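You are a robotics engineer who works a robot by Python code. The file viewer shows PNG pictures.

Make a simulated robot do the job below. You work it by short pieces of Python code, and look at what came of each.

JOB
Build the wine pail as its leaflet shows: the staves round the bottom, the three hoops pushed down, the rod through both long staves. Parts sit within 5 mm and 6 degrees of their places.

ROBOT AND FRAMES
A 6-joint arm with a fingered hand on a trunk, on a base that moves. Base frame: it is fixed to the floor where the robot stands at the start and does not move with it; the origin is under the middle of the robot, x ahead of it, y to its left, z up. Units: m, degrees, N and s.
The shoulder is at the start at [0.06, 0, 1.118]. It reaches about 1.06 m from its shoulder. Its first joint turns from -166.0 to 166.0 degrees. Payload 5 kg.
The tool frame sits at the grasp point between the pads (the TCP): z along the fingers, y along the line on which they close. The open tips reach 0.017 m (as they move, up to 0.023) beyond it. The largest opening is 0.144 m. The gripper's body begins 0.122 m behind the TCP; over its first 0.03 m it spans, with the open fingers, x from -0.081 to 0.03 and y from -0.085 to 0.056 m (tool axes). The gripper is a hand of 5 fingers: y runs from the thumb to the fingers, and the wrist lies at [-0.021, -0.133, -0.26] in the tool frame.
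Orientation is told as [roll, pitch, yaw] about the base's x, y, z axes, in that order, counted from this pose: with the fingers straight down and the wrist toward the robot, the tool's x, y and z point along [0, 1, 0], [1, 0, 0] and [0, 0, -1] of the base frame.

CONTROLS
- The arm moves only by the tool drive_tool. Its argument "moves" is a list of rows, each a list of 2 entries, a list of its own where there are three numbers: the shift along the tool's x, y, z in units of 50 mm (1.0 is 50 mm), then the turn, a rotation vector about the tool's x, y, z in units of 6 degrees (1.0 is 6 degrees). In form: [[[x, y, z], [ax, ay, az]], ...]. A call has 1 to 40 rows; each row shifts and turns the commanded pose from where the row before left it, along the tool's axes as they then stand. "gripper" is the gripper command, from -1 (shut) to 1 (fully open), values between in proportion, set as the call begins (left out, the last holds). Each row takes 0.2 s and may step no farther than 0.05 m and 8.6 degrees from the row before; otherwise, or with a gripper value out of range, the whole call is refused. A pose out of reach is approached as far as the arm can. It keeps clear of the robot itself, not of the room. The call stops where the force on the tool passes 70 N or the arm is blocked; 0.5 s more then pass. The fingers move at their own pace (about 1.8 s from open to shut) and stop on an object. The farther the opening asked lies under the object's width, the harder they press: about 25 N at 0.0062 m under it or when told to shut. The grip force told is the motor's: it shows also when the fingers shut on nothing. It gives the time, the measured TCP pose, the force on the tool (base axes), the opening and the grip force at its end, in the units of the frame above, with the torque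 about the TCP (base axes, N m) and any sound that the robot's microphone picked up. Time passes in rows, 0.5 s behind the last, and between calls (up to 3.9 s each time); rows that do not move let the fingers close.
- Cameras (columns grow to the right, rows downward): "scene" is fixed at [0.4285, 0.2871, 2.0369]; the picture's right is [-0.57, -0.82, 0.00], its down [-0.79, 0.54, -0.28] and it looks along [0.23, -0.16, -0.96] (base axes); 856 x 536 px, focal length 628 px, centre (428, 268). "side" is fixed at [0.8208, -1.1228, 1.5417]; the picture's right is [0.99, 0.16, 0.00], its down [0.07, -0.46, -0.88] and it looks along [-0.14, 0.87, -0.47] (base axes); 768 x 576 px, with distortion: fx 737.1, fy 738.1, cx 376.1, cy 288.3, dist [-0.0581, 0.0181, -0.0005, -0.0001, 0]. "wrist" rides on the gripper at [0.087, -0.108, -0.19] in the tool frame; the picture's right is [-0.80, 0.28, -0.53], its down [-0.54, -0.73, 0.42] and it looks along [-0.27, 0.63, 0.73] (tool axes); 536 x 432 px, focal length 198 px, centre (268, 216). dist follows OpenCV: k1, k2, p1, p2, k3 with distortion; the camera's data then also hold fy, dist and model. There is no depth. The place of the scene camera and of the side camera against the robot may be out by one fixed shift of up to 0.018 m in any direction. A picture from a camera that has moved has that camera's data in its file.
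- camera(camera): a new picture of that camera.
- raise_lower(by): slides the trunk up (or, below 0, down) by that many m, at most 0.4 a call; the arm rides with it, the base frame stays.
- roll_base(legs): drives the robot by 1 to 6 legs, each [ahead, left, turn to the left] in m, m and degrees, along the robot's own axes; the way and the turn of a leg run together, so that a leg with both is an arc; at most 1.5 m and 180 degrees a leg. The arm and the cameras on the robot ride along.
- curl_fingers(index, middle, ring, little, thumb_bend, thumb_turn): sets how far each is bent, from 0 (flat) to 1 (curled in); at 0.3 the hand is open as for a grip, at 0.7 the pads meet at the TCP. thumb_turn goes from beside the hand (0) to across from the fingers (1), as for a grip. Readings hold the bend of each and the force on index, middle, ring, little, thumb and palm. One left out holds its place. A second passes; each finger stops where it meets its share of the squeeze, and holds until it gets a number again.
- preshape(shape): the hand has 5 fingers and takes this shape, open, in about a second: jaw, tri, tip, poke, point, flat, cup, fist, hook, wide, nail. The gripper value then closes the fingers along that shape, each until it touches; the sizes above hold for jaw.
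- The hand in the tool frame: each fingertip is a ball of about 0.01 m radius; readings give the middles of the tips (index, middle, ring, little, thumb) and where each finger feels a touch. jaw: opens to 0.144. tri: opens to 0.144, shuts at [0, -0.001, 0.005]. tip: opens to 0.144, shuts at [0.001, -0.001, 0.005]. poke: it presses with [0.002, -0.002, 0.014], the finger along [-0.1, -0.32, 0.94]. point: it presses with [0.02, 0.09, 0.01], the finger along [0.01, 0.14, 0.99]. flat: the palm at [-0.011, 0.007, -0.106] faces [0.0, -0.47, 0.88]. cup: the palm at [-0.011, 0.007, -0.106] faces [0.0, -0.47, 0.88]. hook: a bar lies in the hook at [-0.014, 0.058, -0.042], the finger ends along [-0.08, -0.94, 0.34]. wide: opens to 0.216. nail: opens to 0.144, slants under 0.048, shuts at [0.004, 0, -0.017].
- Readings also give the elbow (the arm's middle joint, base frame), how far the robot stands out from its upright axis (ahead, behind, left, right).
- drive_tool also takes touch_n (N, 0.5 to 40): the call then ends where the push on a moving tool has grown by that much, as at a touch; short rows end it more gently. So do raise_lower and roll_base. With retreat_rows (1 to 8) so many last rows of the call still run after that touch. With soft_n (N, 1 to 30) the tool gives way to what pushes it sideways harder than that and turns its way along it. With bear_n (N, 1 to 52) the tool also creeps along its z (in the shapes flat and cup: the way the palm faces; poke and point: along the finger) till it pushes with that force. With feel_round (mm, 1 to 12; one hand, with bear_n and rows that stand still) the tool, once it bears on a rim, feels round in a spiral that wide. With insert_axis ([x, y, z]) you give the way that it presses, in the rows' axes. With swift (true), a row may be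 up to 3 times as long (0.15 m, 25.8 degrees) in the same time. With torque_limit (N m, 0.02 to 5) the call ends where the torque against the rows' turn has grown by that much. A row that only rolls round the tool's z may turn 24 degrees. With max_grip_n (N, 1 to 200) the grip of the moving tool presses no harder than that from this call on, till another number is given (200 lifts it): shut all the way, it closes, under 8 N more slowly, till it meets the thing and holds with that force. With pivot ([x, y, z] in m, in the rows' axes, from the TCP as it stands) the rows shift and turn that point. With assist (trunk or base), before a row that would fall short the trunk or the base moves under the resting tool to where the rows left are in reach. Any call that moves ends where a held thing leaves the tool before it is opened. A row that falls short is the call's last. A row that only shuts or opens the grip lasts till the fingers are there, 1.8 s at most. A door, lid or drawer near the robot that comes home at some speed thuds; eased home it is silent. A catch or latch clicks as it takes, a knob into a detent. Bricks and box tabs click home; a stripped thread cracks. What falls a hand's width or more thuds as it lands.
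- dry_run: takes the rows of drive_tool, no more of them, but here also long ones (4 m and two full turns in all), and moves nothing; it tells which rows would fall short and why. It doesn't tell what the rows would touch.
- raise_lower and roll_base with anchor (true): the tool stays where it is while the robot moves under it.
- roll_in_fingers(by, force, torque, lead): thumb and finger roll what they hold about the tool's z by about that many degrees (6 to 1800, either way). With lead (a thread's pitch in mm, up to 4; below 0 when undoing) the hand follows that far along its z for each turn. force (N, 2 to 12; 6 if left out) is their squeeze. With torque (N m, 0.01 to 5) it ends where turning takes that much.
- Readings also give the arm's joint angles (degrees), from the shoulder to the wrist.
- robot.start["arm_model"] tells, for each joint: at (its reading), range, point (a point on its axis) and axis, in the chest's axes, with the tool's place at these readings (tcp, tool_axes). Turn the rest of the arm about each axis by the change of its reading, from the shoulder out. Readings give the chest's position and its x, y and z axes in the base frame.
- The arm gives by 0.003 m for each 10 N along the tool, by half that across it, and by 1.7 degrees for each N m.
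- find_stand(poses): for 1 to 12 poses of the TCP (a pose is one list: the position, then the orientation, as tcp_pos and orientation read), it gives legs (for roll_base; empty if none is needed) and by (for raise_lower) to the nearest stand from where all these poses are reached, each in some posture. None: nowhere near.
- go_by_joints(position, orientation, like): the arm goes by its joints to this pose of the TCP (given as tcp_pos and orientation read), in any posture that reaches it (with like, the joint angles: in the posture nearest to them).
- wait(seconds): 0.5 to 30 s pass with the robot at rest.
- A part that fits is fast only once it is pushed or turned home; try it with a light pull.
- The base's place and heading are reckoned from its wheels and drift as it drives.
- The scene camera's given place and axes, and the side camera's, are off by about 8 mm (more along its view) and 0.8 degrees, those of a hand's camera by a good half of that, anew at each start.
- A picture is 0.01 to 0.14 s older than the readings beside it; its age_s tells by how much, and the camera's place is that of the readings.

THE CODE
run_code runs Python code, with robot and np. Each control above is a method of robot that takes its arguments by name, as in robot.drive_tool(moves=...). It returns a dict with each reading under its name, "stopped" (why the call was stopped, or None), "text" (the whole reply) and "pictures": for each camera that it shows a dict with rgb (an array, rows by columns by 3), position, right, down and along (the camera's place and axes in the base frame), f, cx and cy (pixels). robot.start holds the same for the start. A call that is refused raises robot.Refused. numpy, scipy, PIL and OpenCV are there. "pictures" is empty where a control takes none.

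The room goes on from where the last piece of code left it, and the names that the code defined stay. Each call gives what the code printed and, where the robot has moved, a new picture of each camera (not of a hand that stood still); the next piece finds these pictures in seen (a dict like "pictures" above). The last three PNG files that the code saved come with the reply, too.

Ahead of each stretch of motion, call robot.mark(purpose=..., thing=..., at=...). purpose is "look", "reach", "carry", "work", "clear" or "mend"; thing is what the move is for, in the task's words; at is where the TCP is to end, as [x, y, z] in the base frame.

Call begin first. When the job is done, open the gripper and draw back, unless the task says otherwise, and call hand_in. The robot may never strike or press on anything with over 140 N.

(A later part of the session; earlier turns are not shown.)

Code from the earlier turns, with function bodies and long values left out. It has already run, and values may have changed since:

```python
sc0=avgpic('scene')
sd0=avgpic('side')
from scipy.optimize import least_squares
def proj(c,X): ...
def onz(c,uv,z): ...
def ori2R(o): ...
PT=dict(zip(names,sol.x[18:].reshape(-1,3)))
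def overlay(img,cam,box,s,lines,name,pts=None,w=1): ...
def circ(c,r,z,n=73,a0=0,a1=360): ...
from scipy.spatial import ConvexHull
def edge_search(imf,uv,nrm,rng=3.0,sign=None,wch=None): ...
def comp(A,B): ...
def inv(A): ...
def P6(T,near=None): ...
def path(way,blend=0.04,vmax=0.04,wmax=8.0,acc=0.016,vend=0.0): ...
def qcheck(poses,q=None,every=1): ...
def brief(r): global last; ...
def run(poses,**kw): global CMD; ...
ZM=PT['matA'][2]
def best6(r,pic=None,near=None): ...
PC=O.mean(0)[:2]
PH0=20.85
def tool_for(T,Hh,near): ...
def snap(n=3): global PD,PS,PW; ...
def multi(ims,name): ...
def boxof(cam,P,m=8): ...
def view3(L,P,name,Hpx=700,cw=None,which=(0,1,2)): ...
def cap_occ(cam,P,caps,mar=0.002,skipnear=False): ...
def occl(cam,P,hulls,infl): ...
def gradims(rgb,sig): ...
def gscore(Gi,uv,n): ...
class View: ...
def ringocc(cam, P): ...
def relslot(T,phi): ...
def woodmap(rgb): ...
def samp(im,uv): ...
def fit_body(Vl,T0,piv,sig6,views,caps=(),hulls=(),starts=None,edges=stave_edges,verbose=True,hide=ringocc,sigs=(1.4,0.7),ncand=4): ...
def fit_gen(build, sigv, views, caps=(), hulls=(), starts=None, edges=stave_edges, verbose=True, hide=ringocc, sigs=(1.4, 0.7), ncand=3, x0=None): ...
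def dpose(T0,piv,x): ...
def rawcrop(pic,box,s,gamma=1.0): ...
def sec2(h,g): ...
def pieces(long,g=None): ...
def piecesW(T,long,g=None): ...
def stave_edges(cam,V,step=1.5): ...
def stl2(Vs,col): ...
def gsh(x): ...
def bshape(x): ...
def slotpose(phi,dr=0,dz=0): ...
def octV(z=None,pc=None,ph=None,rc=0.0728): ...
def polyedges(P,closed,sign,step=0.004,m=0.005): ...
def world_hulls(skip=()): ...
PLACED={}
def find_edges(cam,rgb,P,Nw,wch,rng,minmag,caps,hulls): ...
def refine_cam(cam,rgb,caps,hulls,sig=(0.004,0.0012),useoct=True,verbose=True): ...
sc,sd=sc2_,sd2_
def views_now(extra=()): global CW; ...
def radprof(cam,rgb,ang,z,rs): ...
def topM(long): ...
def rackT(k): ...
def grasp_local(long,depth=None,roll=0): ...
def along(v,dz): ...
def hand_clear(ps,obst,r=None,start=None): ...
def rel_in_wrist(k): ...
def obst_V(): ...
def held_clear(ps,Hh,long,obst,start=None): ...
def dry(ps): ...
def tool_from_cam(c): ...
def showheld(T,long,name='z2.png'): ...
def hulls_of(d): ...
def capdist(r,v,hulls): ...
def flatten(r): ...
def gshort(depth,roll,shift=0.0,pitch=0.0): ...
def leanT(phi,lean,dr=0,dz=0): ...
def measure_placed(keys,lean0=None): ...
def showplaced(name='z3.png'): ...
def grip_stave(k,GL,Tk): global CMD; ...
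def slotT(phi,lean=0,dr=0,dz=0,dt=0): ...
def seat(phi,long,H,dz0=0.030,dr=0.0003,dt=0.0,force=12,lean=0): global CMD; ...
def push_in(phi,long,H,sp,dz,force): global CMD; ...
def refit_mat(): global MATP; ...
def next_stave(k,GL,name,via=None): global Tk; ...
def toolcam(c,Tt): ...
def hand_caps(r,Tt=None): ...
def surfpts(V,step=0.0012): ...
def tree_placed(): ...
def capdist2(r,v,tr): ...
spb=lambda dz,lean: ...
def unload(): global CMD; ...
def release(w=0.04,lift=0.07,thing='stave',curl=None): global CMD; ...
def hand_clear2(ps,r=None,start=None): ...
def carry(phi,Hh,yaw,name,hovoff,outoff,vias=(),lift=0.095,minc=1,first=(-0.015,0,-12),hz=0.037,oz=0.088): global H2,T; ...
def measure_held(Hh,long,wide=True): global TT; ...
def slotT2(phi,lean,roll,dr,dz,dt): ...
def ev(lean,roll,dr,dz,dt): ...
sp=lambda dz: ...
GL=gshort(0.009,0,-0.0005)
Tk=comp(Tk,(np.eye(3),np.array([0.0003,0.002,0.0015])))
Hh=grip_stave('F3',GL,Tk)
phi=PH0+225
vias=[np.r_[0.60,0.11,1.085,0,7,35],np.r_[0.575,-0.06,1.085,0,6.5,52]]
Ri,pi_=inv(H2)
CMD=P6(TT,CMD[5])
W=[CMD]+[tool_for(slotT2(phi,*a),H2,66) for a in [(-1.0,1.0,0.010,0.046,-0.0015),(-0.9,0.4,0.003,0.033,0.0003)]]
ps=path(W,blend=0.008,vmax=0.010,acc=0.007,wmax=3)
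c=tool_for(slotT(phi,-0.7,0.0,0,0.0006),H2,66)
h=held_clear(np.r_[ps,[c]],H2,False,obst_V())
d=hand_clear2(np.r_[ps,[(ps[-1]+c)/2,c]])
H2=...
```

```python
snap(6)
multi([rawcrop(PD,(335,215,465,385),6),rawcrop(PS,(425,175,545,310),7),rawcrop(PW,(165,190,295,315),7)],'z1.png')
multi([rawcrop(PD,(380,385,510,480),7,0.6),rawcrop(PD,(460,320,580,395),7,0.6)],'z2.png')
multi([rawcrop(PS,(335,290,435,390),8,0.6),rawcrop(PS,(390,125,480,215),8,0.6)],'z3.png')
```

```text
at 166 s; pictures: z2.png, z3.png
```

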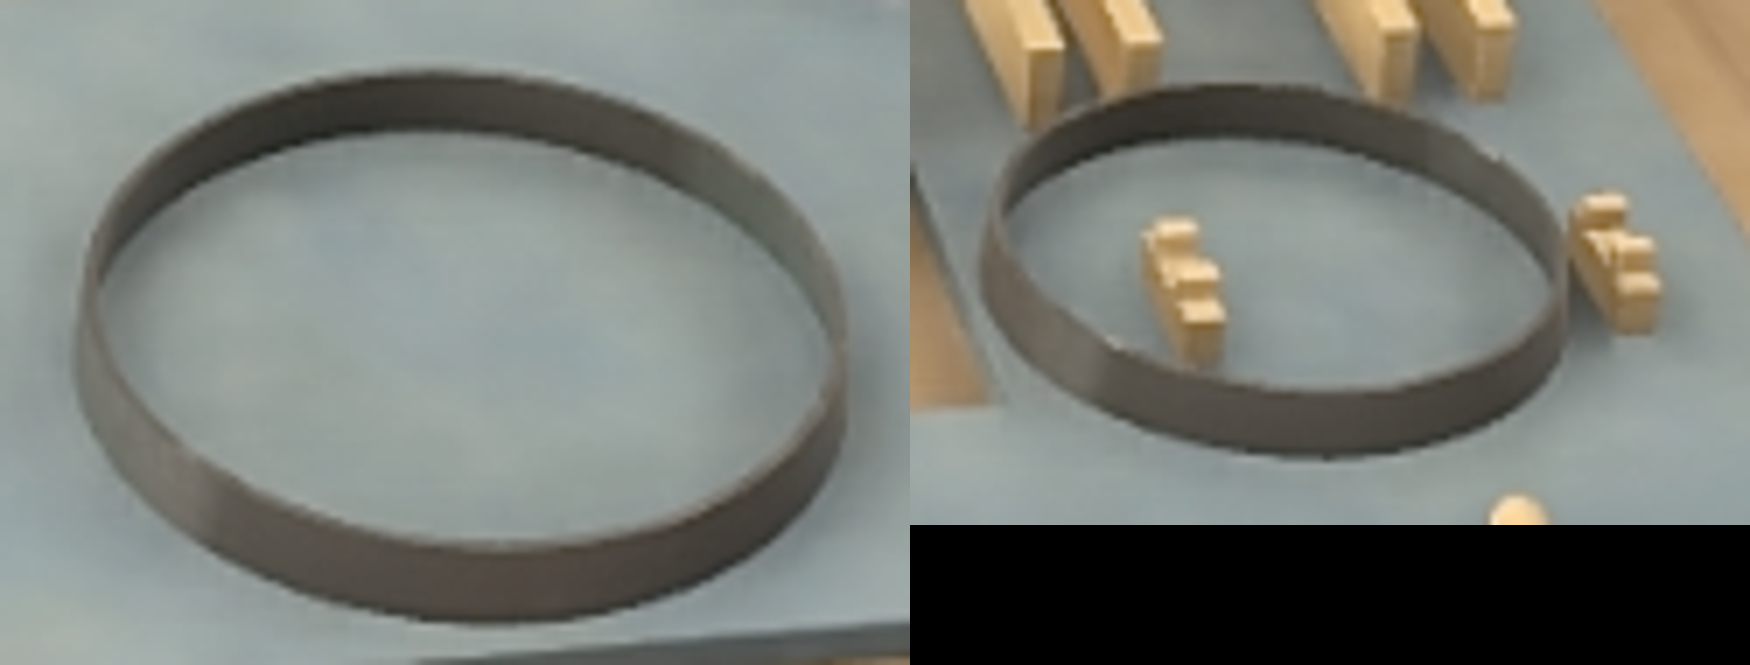

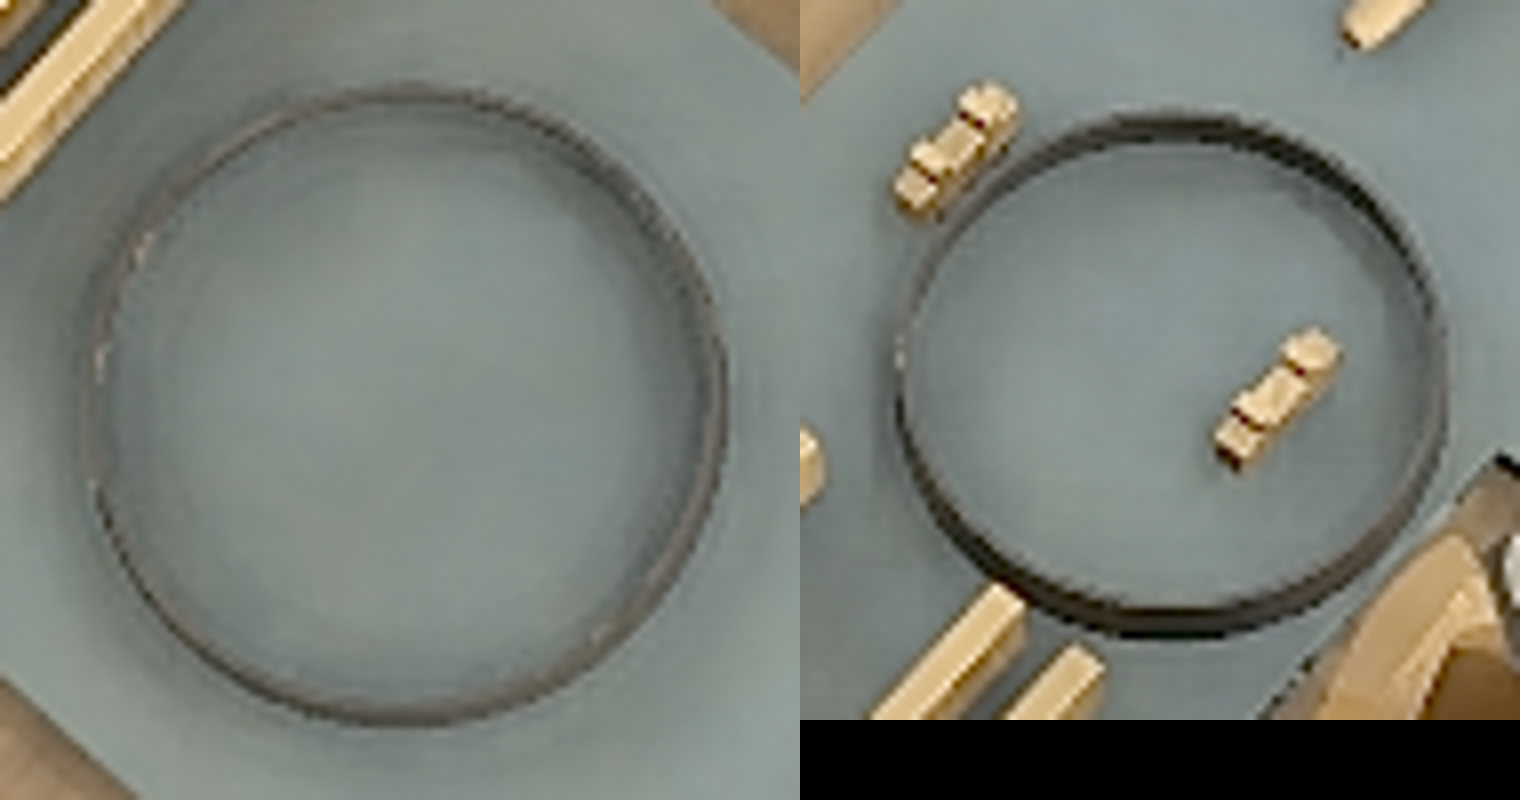

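View /workdir/runs/start0/z1.png

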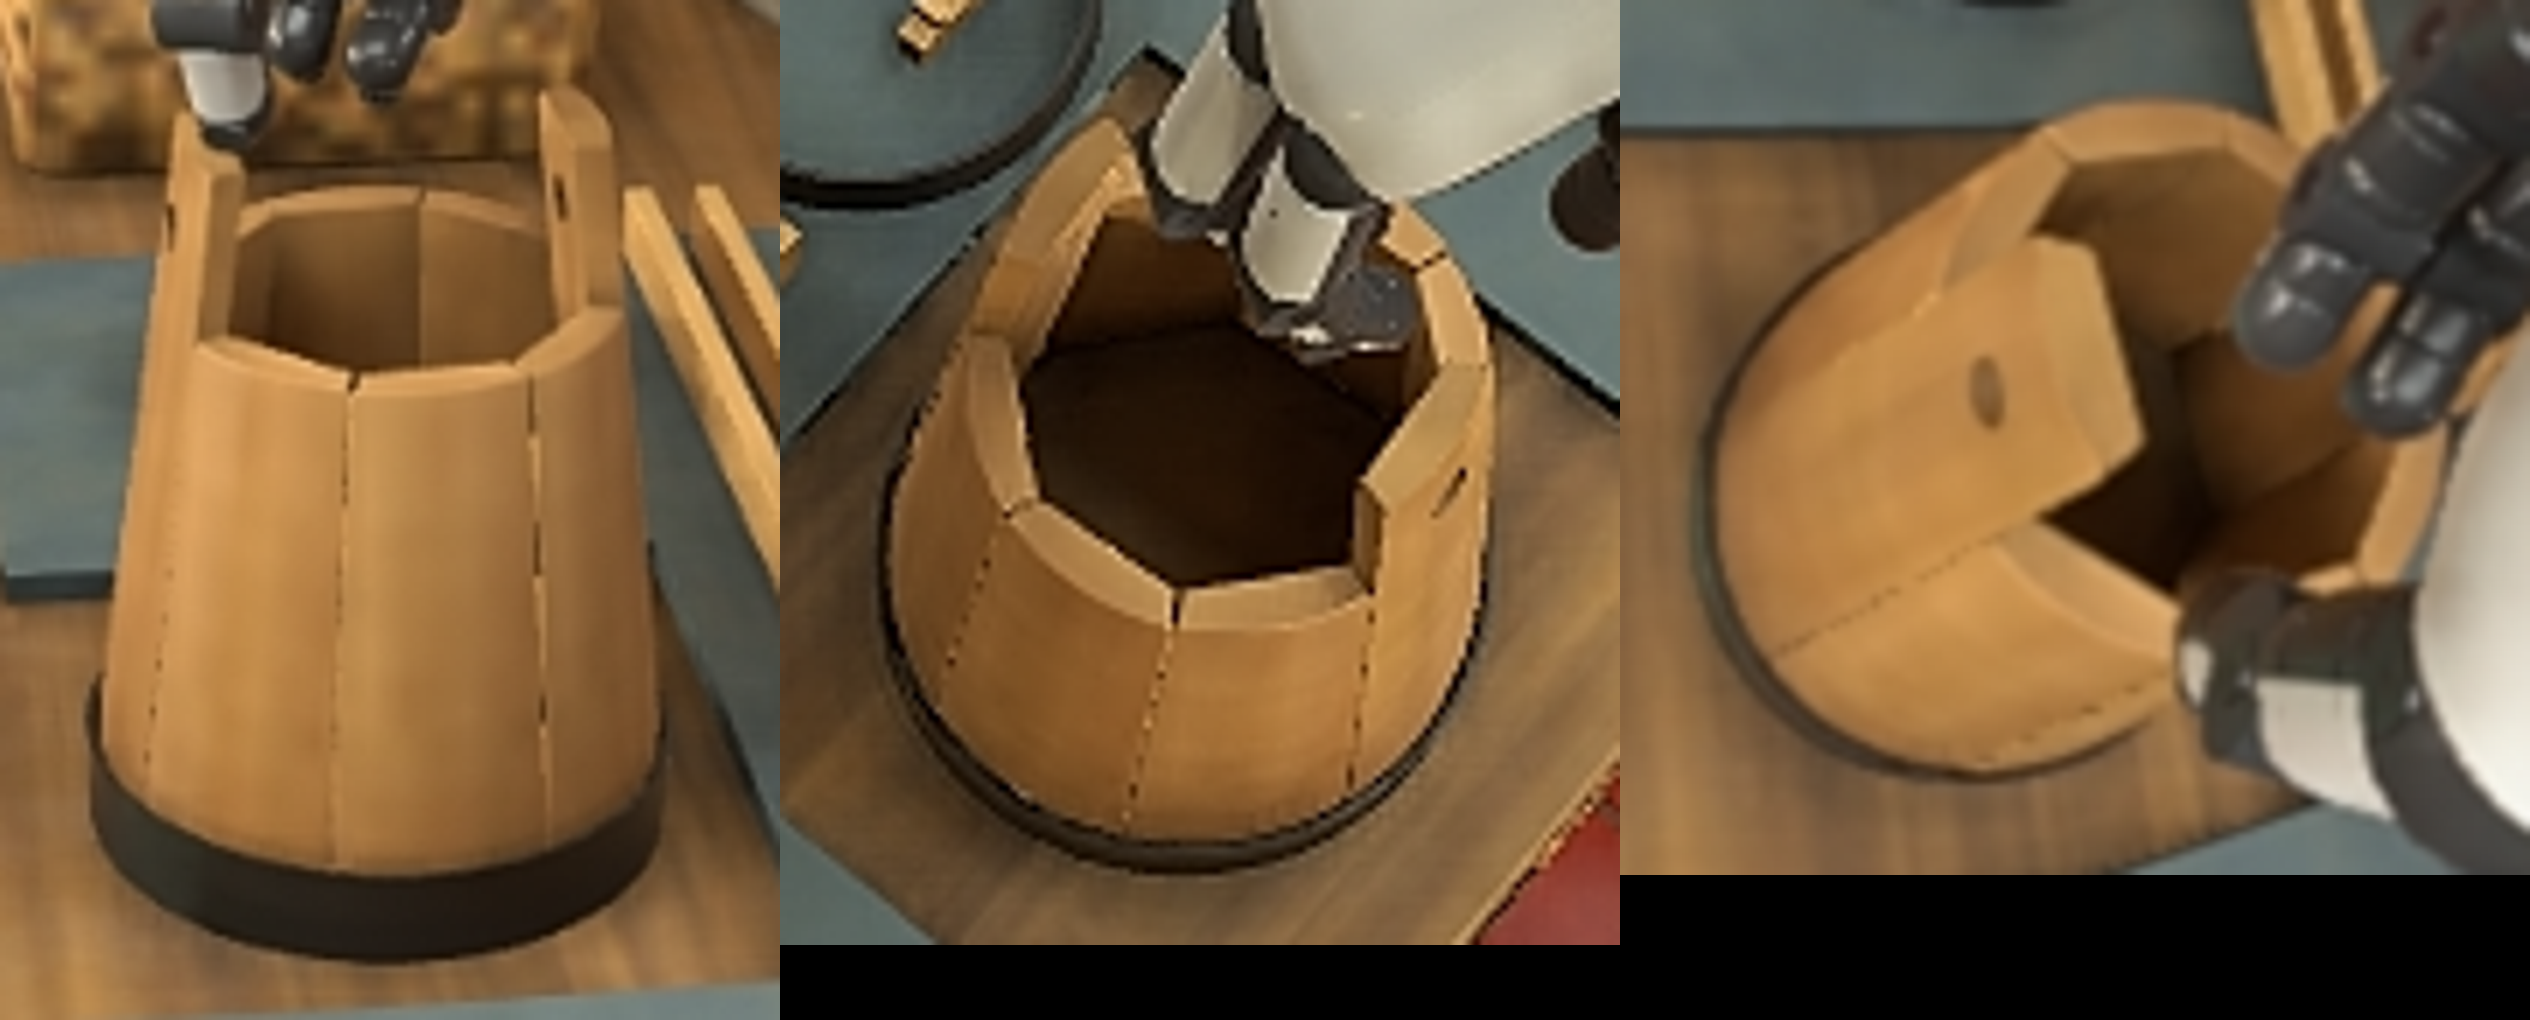

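View /workdir/runs/start0/z2.png

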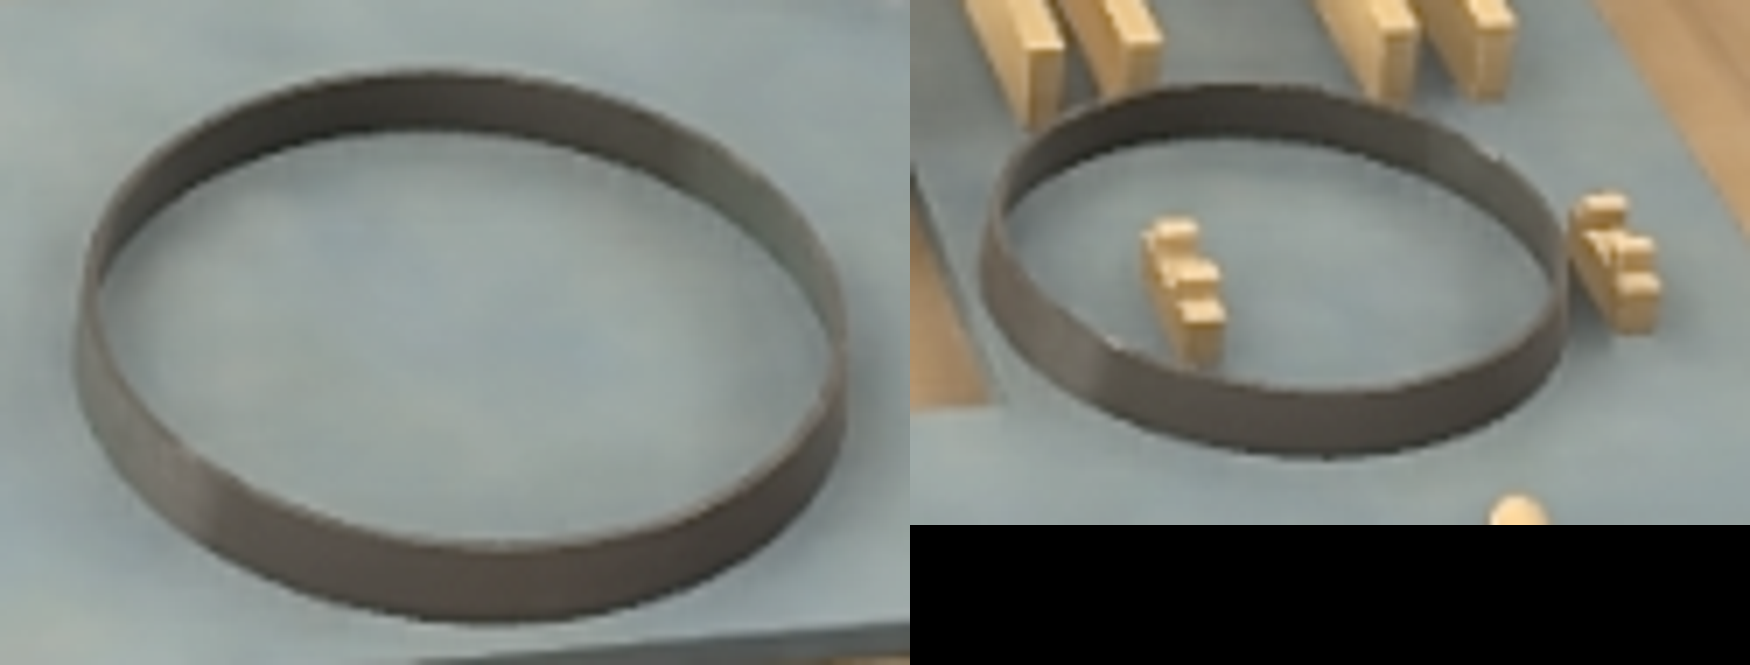

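View /workdir/runs/start0/z3.png

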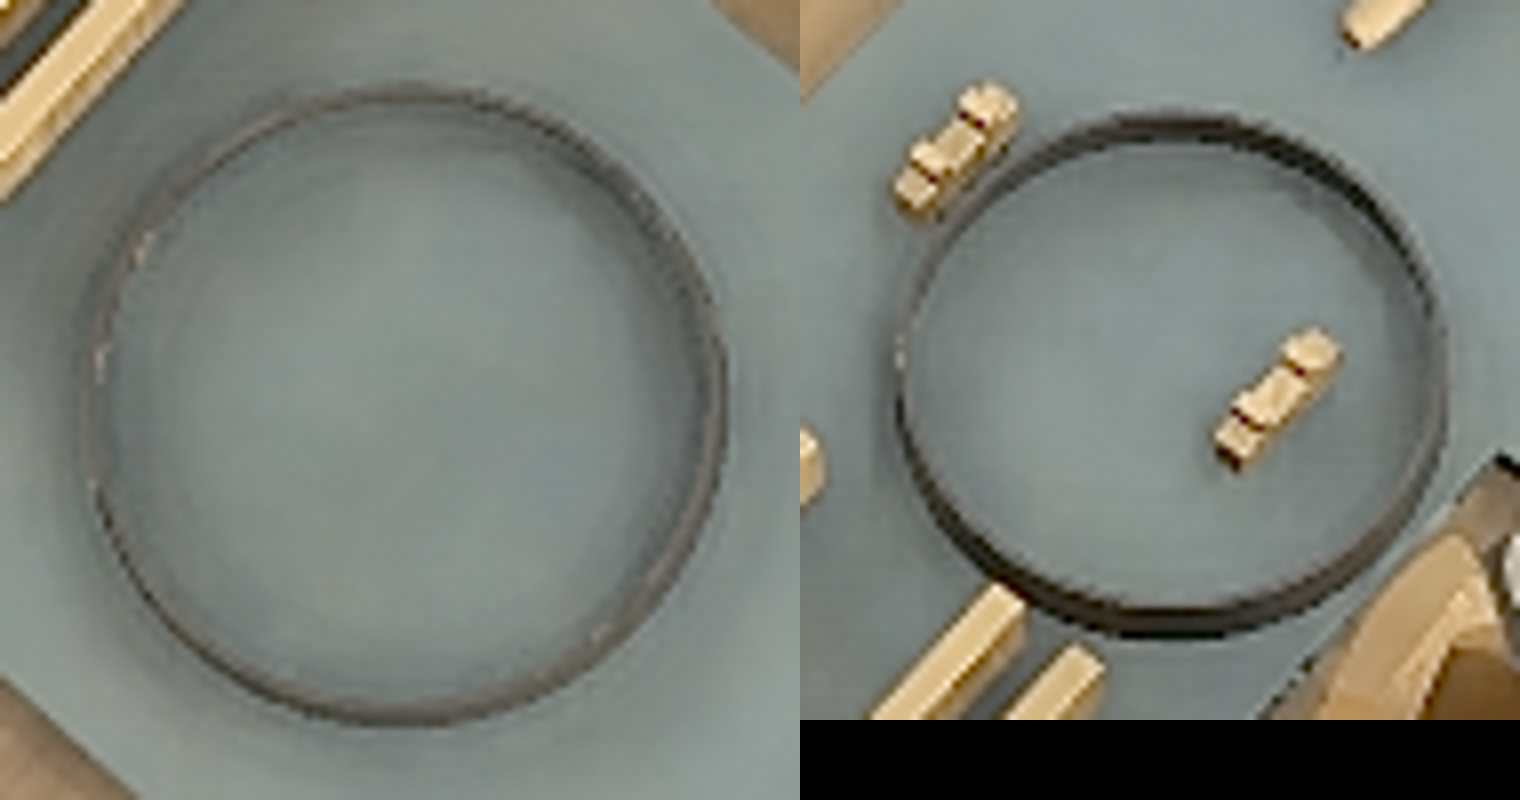

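```python
def hoopcircs(H,n=181):
    # H: dict c (centre of bottom edge), R (axes), rb (outer bottom), rt (outer top), h, w
    a=np.radians(np.linspace(0,360,n)); u=np.c_[np.cos(a),np.sin(a),0*a]; R=H.get('R',np.eye(3)); z=np.array([0,0,H['h']])
    f=lambda r,dz:(u*r+dz)@R.T+H['c']
    return dict(ob=f(H['rb'],0*z),ot=f(H['rt'],z),ib=f(H['rb']-H['w'],0*z),it=f(H['rt']-H['w'],z))
def sdist_poly(poly,uv):
    eq=ConvexHull(poly).equations; d=uv@eq[:,:2].T+eq[:,2]; i=d.argmax(1); return d.max(1),eq[i,:2]
def hoop_obs(H,cam,rgb,rng=2.0,minmag=8,mask=None):
    C={k:proj(cam,v) for k,v in hoopcircs(H,121).items()}; im=rgb.astype(float); out=[]
    allo=np.r_[C['ob'],C['ot']]; d,n=sdist_poly(allo,allo); k=d>-0.02; uv=allo[k]; n=n[k]
    off,mag=edge_search(im,uv,n,rng,1,[0.2,0.4,0.4]); g=mag>minmag; o=(uv+off[:,None]*n)[g]
    d1,n1=sdist_poly(C['ib'],C['it']); d2,n2=sdist_poly(C['it'],C['ib'])
    uv=np.r_[C['it'][d1<0],C['ib'][d2<0]]; n=-np.r_[sdist_poly(C['it'],C['it'])[1][d1<0],sdist_poly(C['ib'],C['ib'])[1][d2<0]]
    off,mag=edge_search(im,uv,n,rng,1,[0.2,0.4,0.4]); g=mag>minmag; i=(uv+off[:,None]*n)[g]
    return o,i
def hoop_res(H,cam,o,i):
    C={k:proj(cam,v) for k,v in hoopcircs(H,181).items()}
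    return np.r_[sdist_poly(np.r_[C['ob'],C['ot']],o)[0],np.maximum(sdist_poly(C['ib'],i)[0],sdist_poly(C['it'],i)[0])]
def fit_hoop(H0,views,rngs=(4,2.5,1.5,1.5),free=('x','y','z','rb','rt','h','w')):
    H=dict(H0)
    def mk(x):
        G=dict(H0); G['c']=np.array(H0['c'],float)
        for k,v in zip(free,x):
            if k in 'xyz': G['c']['xyz'.index(k)]+=v*1e-3
            else: G[k]=H0[k]+v*1e-3
        return G
    x=np.zeros(len(free))
    for rg in rngs:
        obs=[(cam,)+hoop_obs(mk(x),cam,rgb,rg) for cam,rgb in views]
        s=least_squares(lambda x:np.concatenate([hoop_res(mk(x),*o) for o in obs]+[x*0.03]),x,loss='soft_l1',f_scale=0.3,diff_step=None,x_scale=1); x=s.x
    H=mk(x); print({k:np.round(np.array(v)*1000,1).tolist() for k,v in H.items()},'rms',np.median(abs(s.fun)).round(2)); return H
HP={}
for k,c,r_,vw in (('L',(0.806,-0.252),0.080,[(sc,sc0['rgb']),(sd,PD['rgb'])]),('M',(0.662,0.249),0.075,[(sc,PS['rgb']),(sd,sd0['rgb'])]),('S',(0.903,-0.029),0.070,[(sc,PS['rgb']),(sd,PD['rgb'])])):
    HP[k]=fit_hoop(dict(c=np.r_[c,ZM],rb=r_+0.002,rt=r_,h=0.018,w=0.0025),vw)
def hl(H,col='red'): return [(v,col) for v in hoopcircs(H,73).values()]
for k,a,b,nm in (('L',sc0,PD,'z1.png'),('M',PS,sd0,'z2.png'),('S',PS,PD,'z3.png')):
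    P=np.concatenate(list(hoopcircs(HP[k]).values()))
    multi([overlay(p['rgb'],cam,boxof(cam,P),7,hl(HP[k]),None) for p,cam in((a,sc),(b,sd))],nm)
```

```text
{'c': [803.0, -248.6, 829.7], 'rb': 82.4, 'rt': 80.6, 'h': 17.9, 'w': 1.5} rms 0.19
{'c': [663.0, 252.3, 830.0], 'rb': 77.3, 'rt': 75.8, 'h': 18.0, 'w': 1.3} rms 0.18
{'c': [901.9, -27.1, 829.4], 'rb': 72.0, 'rt': 70.2, 'h': 18.0, 'w': 0.7} rms 0.18
at 166 s; pictures: z1.png, z2.png, z3.png
```

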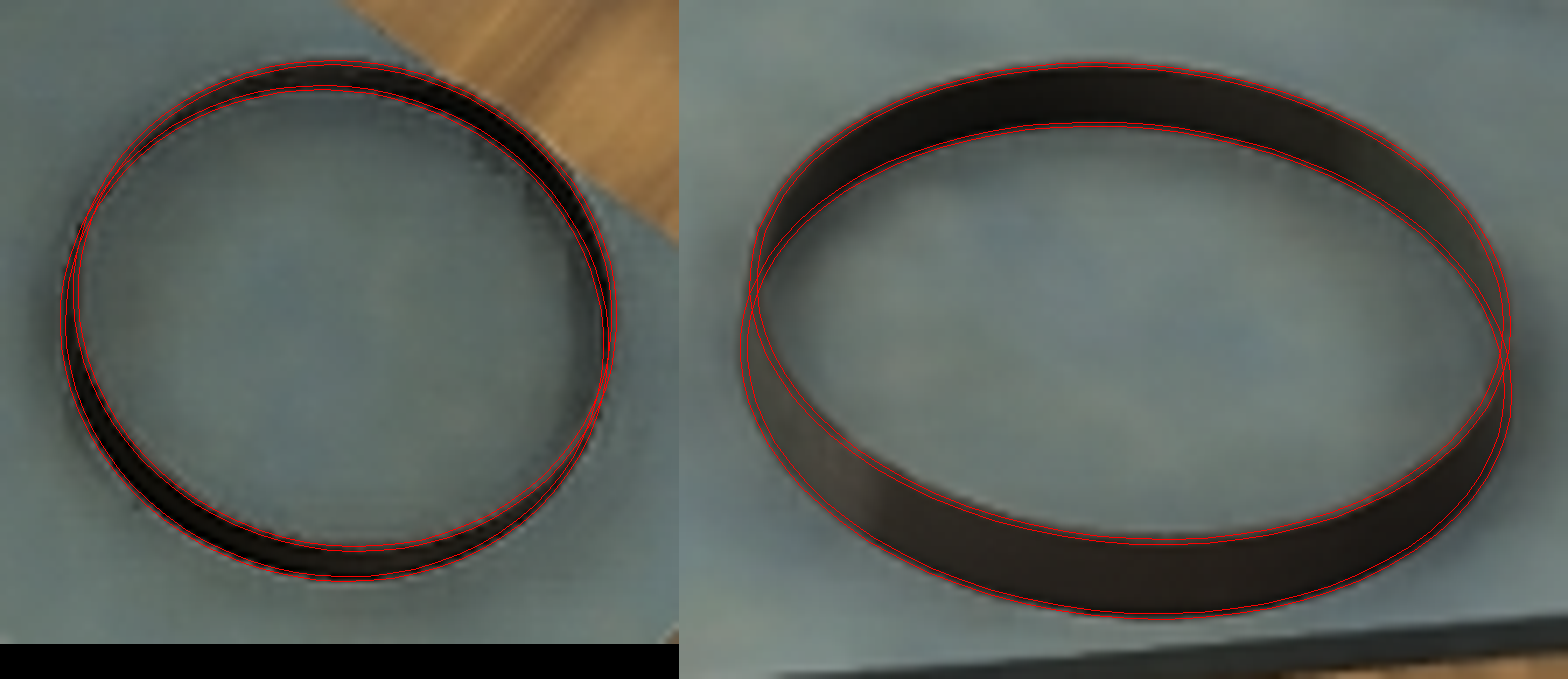

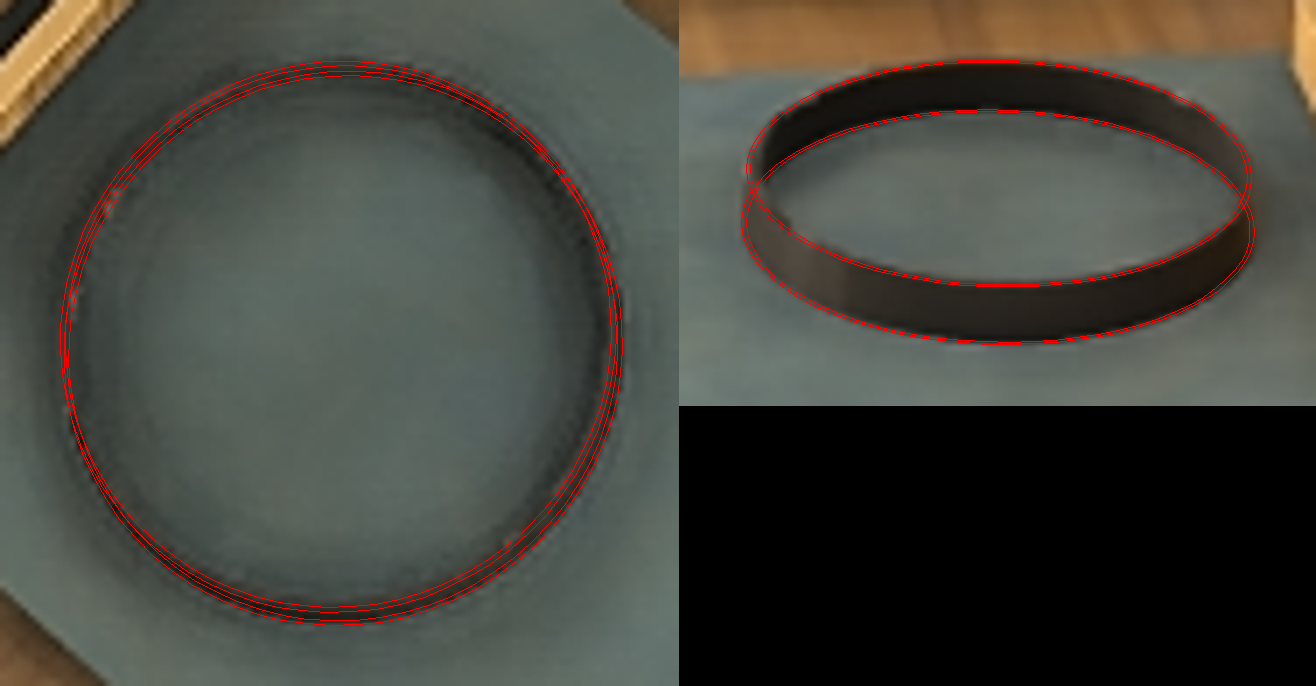

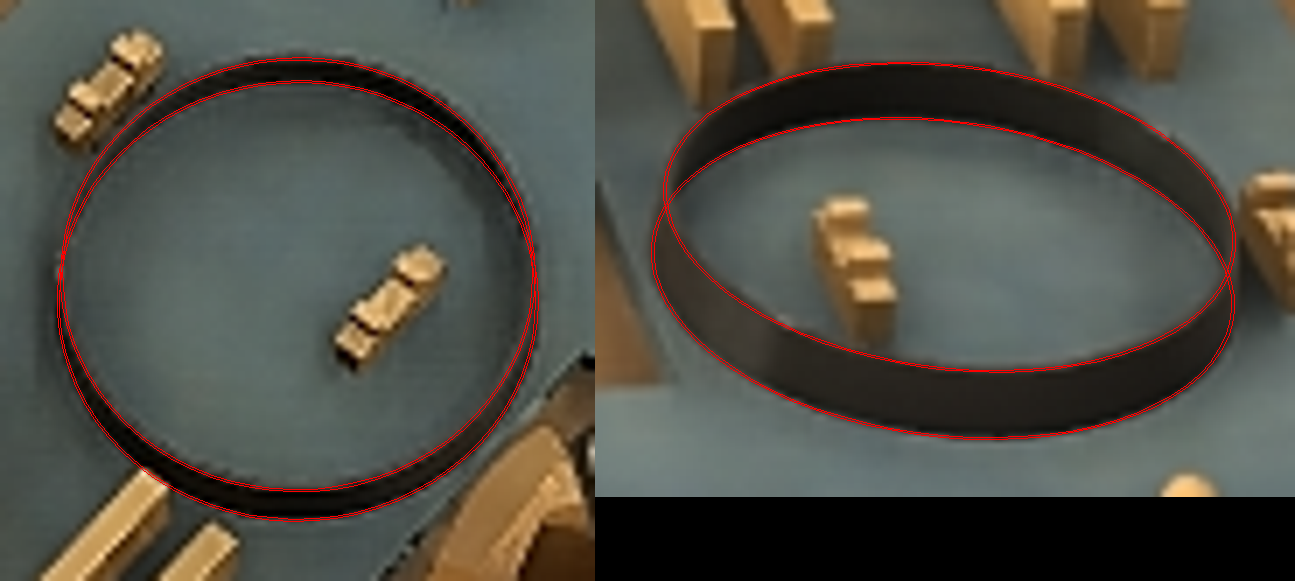

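```python
for k in HP: HP[k]['c'][2]=ZM
cL=HP['L']['c']
def hoopgrip(c,yaw,z):
    R=ori2R([0,0,yaw]); p=np.r_[c[:2],z]+R@np.array([0.003,0,0]); return np.r_[p,0,0,yaw]
hov=hoopgrip(cL,-20,ZM+0.06)
way=[CMD,np.r_[0.76,-0.20,1.10,0,0,15],np.r_[hov[:2],0.98,0,0,-15],hov]
ps=path(way,blend=[0.07,0.05]); print(len(ps)); Q=qcheck(ps); print(Q[-1].round())
for yw in (-69,-55,-45):
    p2=path([hov,np.r_[hov[:2],1.08,0,0,-30],hoopgrip(PC,yw,1.09),hoopgrip(PC,yw,0.96)]); Q2=qcheck(p2,Q[-1]); print(yw,Q2[-1].round())
```

```text
15
q min [  17.    2.    0.  106.   13.    7. -120.] max [ 28.  24.   0. 113.  22.  79. -22.] maxstep [ 2.  4.  0.  1.  3.  9. 13.] err 0.0
[ 23.  24.   0. 113.  16.   7. -22.]
q min [-20.  -1.   0. 106. -64.   8. -16.] max [ 23.  23.   0. 121.  10.  81.  98.] maxstep [ 6.  4.  0.  3. 11.  9. 15.] err 0.0
-69 [-20.  10.   0. 121. -64.  68.  98.]
q min [-18.  -5.   0. 106. -65.   8. -16.] max [ 23.  23.   0. 126.  10.  70.  93.] maxstep [ 6.  4.  0.  3. 10.  7. 12.] err 0.0
-55 [-18.   6.   0. 126. -65.  57.  93.]
q min [-17.  -7.   0. 106. -66.   8. -16.] max [ 23.  23.   0. 130.  10.  61.  88.] maxstep [ 6.  4.  0.  4. 10.  6. 10.] err 0.0
-45 [-17.   3.   0. 130. -66.  48.  88.]
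at 166 s; pictures: none, as the robot has not moved
```

```python
for yw in (30,10,-5,-35,-50,-65):
    hov=hoopgrip(cL,yw,ZM+0.06); g=hoopgrip(cL,yw,ZM+0.017)
    way=[CMD,np.r_[0.76,-0.20,1.10,0,0,68+(yw-68)*0.55],np.r_[hov[:2],0.98,0,0,yw+(68-yw)*0.08],hov]
    ps=path(way,blend=[0.07,0.05]); print('yaw',yw,len(ps)); Q=qcheck(np.r_[ps,[g]]); print(Q[-1].round())
    p2=path([g,np.r_[hov[:2],1.08,0,0,yw+(-50-yw)*0.4],hoopgrip(PC,-50,1.09),hoopgrip(PC,-50,0.96)]); Q2=qcheck(p2,Q[-1])
```

```text
yaw 30 12
q min [  18.    3.    0.   93.   13.   47. -121.] max [  33.   38.    0.  109.   44.   82. -109.] maxstep [4. 4. 0. 4. 5. 6. 5.] err 0.0
[  32.   38.    0.   98.   44.   47. -118.]
q min [ -18.   -7.    0.   98.  -66.   34. -116.] max [ 32.  37.   0. 128.  44.  65.  91.] maxstep [ 7.  6.  0.  5. 16. 10. 24.] err 0.0
yaw 10 12
q min [  18.    3.    0.   99.   13.   29. -121.] max [ 31.  33.   0. 110.  59.  79. -90.] maxstep [4. 5. 0. 3. 9. 8. 9.] err 0.0
[  30.   33.    0.  106.   59.   29. -105.]
q min [ -18.   -7.    0.  105.  -66.   27. -103.] max [ 30.  32.   0. 128.  58.  65.  91.] maxstep [ 7.  5.  0.  4. 13.  8. 19.] err 0.0
yaw -5 13
q min [  18.    2.    0.  102.   13.   16. -120.] max [ 30.  31.   0. 111.  70.  79. -70.] maxstep [ 3.  5.  0.  2. 18.  9. 17.] err 0.0
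[ 27.  31.   0. 111.  70.  16. -95.]
q min [-18.  -6.   0. 106. -66.  15. -90.] max [ 27.  29.   0. 128.  66.  65.  91.] maxstep [ 6.  4.  0.  4. 19.  7. 21.] err 0.0
yaw -35 17
q min [  17.    2.    0.  107.  -82.   11. -120.] max [ 27.  29.   0. 113.  20.  79.  90.] maxstep [ 2.  5.  0.  1. 24.  7. 26.] err 0.0
[ 19.  29.   0. 113. -82.  11.  90.]
q min [-18.  -6.   0. 105. -77.  12.  32.] max [ 19.  28.   0. 128. -36.  66.  91.] maxstep [ 6.  4.  0.  3. 13.  6. 15.] err 0.0
yaw -50 18
q min [  15.    2.    0.  109.  -78.   25. -120.] max [ 26.  30.   0. 112.  20.  79.  94.] maxstep [ 2.  5.  0.  1. 16.  6. 23.] err 0.0
[ 15.  30.   0. 111. -78.  25.  94.]
q min [-18.  -5.   0. 103. -76.  25.  45.] max [ 15.  29.   0. 128. -45.  66.  91.] maxstep [ 5.  4.  0.  4.  8.  5. 10.] err 0.0
yaw -65 20
q min [  12.    0.    0.  107.  -73.   30. -120.] max [ 24.  33.   0. 112.  19.  79.  96.] maxstep [ 2.  5.  0.  2. 13.  5. 20.] err 0.0
[ 12.  33.   0. 107. -73.  38.  96.]
q min [-18.  -5.   0. 101. -72.  38.  54.] max [ 13.  32.   0. 128. -52.  66.  94.] maxstep [5. 4. 0. 4. 5. 5. 8.] err 0.0
at 166 s; pictures: none, as the robot has not moved
```

```python
for yw,y2 in ((70,95),(75,100),(80,105)):
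    hov=hoopgrip(cL,yw,ZM+0.06); g=hoopgrip(cL,yw,ZM+0.017)
    way=[CMD,np.r_[hov[:2],1.10,0,0,yw],hov]
    ps=path(way,blend=[0.12]); print('yaw',yw,len(ps)); Q=qcheck(np.r_[ps,[g]]); print(Q[-1].round())
    p2=path([g,np.r_[hov[:2],1.08,0,0,yw+(y2-yw)*0.4],hoopgrip(PC,y2,1.09),hoopgrip(PC,y2,0.96)]); Q2=qcheck(p2,Q[-1]); print(Q2[-1].round())
print([(j['range']) for j in robot.start['arm_model']['joints']] if 'joints' in robot.start['arm_model'] else robot.start['arm_model'])
```

```text
yaw 70 13
q min [  17.    3.    0.   70.    5.   81. -145.] max [  32.   50.    0.  109.   16.  101. -122.] maxstep [3. 6. 0. 7. 2. 4. 3.] err 0.0
[  32.   50.    0.   75.   16.   82. -145.]
q min [  11.   14.    0.   60.   -4.   83. -152.] max [  32.   50.    0.  106.   15.  116. -145.] maxstep [3. 5. 0. 7. 4. 7. 2.] err 0.0
[  11.   21.    0.  106.   14.   83. -149.]
yaw 75 13
q min [  17.    3.    0.   67.    2.   81. -149.] max [  32.   52.    0.  109.   12.  106. -123.] maxstep [3. 6. 0. 8. 2. 5. 4.] err 0.0
[  32.   52.    0.   72.   12.   86. -149.]
q min [  11.   16.    0.   56.   -8.   87. -157.] max [  32.   52.    0.  103.   11.  121. -149.] maxstep [3. 5. 0. 8. 4. 7. 2.] err 0.0
[  11.   23.    0.  103.   11.   87. -153.]
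yaw 80 13
q min [  17.    3.    0.   64.   -1.   81. -153.] max [  32.   54.    0.  109.   12.  110. -123.] maxstep [3. 7. 0. 8. 3. 6. 5.] err 0.0
[  32.   54.    0.   69.    8.   91. -153.]
q min [  10.   17.    0.   53.  -13.   90. -164.] max [  32.   53.    0.  101.    8.  127. -153.] maxstep [3. 5. 0. 8. 4. 7. 3.] err 0.0
[  10.   24.    0.  101.    8.   90. -157.]
{'at': [59.17, 17.12, 0.0, 94.86, 22.34, 63.47, -96.16], 'range': [[-164.0, 164.0], [-84.0, 118.0], [0.0, 0.0], [2.0, 147.0], [-164.0, 164.0], [-164.0, 164.0], [-172.0, 172.0]], 'point': [[0.0595, 0.0008, -0.1714], [0.0594, 0.001, 0.0003], [0.0754, -0.0258, 0.1017], [0.1318, -0.1203, 0.327], [0.2017, -0.2374, 0.3143], [0.3343, -0.4596, 0.2101], [0.3765, -0.4597, 0.1542]], 'axis': [[0.0005, -0.0009, -1.0], [0.8587, 0.5125, 0.0], [0.0, 0.0, 0.0], [0.8587, 0.5125, 0.0], [0.4755, -0.7966, -0.3733], [0.9885, -0.0935, 0.1187], [0.6017, -0.0011, -0.7987]], 'slides': [False, False, False, False, False, False, False], 'tcp': [0.4676, -0.4386, -0.0501], 'tool_axes': [[0.0006, 1.0, -0.0009], [1.0, -0.0006, -0.0001], [-0.0001, -0.0009, -1.0]]}
at 166 s; pictures: none, as the robot has not moved
```

```python
hov=hoopgrip(cL,65,ZM+0.052)
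robot.mark(purpose='reach',thing='largest hoop',at=list(hoopgrip(cL,65,ZM+0.015)[:3]))
r=robot.preshape(shape='wide'); brief(r); print(r['fingertips'],r['bend'])
def gw(w): return 2*w/0.216-1
ps=path([CMD,np.r_[hov[:2],1.08,0,0,65],hov],blend=[0.12])
r=run(ps,gripper=gw(0.185)); print(r['fingertips'],r['bend'])
snap()
```

```text
t 167.4 stop None | tcp [0.6752, -0.0459, 1.0806] [-1.3, 4.6, 68.1] | F [0.4, 0.2, 1.2] T [0.03, -0.04, -0.02] | w 0.2042 grip 0.0 [0.1, 0.1, 0.0, 0.1, 0.0, 0.0] | q [16.5, 1.9, 0.0, 110.4, 12.6, 79.8, -121.5]
[[0.0087, 0.1149, -0.0223], [-0.0149, 0.1122, -0.0202], [-0.0387, 0.1083, -0.023], [-0.0693, 0.1031, -0.0447], [-0.0025, -0.1182, -0.0212]] [0.15, 0.18, 0.18, 0.06, 0.0, 1.0]
t 170.9 stop None | tcp [0.7994, -0.2451, 0.8816] [0.0, 0.1, 65.2] | F [-0.7, 0.0, -0.2] T [-0.03, -0.01, 0.02] | w 0.185 grip 0.1 [0.0, 0.0, 0.0, 0.0, 0.0, 0.0] | q [32.6, 45.2, 0.0, 78.6, 17.2, 80.2, -140.2]
   joints allow a turn about the tool's z of : [70.0, -30.0]
  meas-cmd [-0.9  2.2  0.1  0.   0.1  0.2]
[[0.0084, 0.1017, -0.0099], [-0.0158, 0.1025, -0.0079], [-0.0395, 0.1031, -0.014], [-0.0605, 0.0972, -0.0391], [0.0011, -0.104, -0.0094]] [0.22, 0.22, 0.21, 0.14, 0.0, 1.0]
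at 171 s; pictures: scene, wrist, side
```

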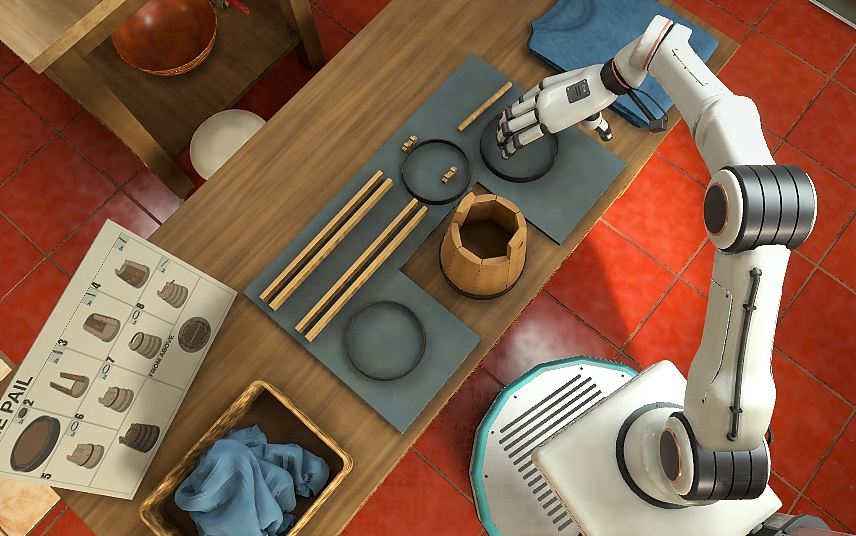

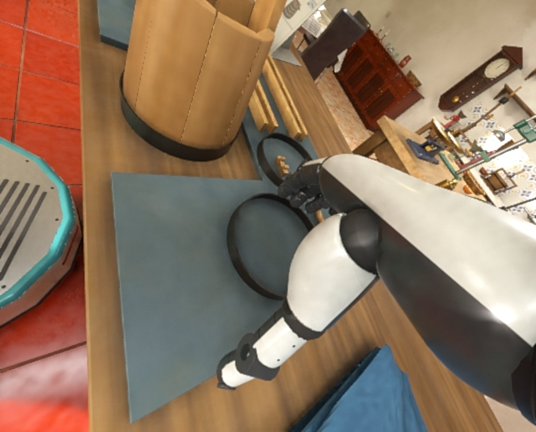

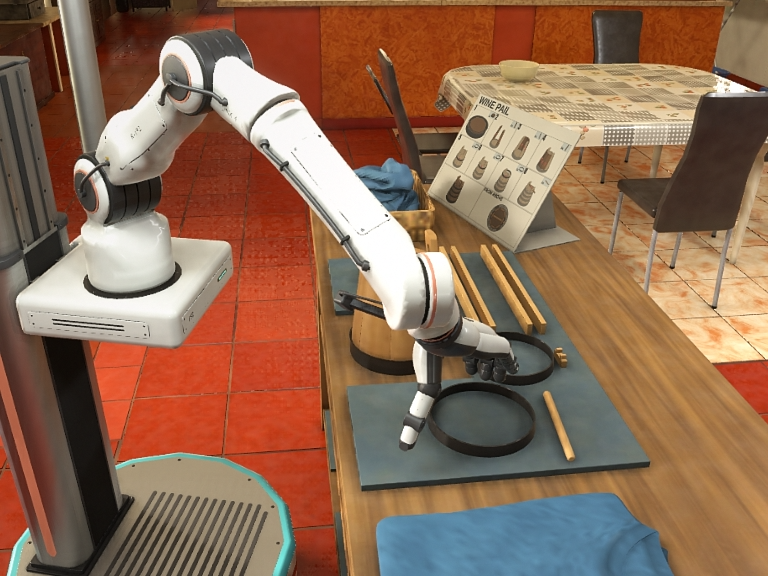

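```python
snap(6)
g=onz(sd,np.array([482.5,419.5]),ZM+0.009); print(g, onz(sc,np.array([519.5,147]),ZM+0.009))
H0=dict(HP['L']); H0['c']=np.r_[g[:2],ZM]
Hn=fit_hoop(H0,[(sc,PS['rgb']),(sd,PD['rgb'])],free=('x','y'))
Hs=fit_hoop(HP['S'],[(sc,PS['rgb']),(sd,PD['rgb'])],free=('x','y'))
Hm=fit_hoop(HP['M'],[(sc,PS['rgb'])],free=('x','y'))
vs=views_now(); TT=tool_from_cam(CW); print(P6(TT,65).round(4),best6(last,PW).round(4))
Hw=fit_hoop(Hn,[(CW,PW['rgb'])],free=('x','y'),rngs=(2,1.5))
P=np.r_[circ(Hn['c'],0.13,ZM),circ(Hn['c'],0.10,ZM+0.08)]
view3(hl(Hn)+hl(Hs,'yellow')+[([PT['rodA'],PT['rodB']],'blue')],P,'z1.png',800,CW)
```

```text
[ 0.8562 -0.2097  0.8385] [ 0.8508 -0.2033  0.8385]
{'c': [854.6, -204.7, 829.5], 'rb': 82.4, 'rt': 80.6, 'h': 17.9, 'w': 1.5} rms 0.23
{'c': [901.7, -27.0, 829.5], 'rb': 72.0, 'rt': 70.2, 'h': 18.0, 'w': 0.7} rms 0.21
{'c': [662.6, 252.2, 829.5], 'rb': 77.3, 'rt': 75.8, 'h': 18.0, 'w': 1.3} rms 0.26
cam [ 0.05  0.04 -0.12] [-2.4  0.2 -1.5] [(86, -0.09, 0.21)]
[ 0.7977 -0.2469  0.8804 -0.0227  0.0507 65.1566] [ 0.7997 -0.2457  0.8818 -0.0377  0.0742 65.2177]
{'c': [854.2, -205.5, 829.5], 'rb': 82.4, 'rt': 80.6, 'h': 17.9, 'w': 1.5} rms 0.29
at 171 s; pictures: none, as the robot has not moved
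```

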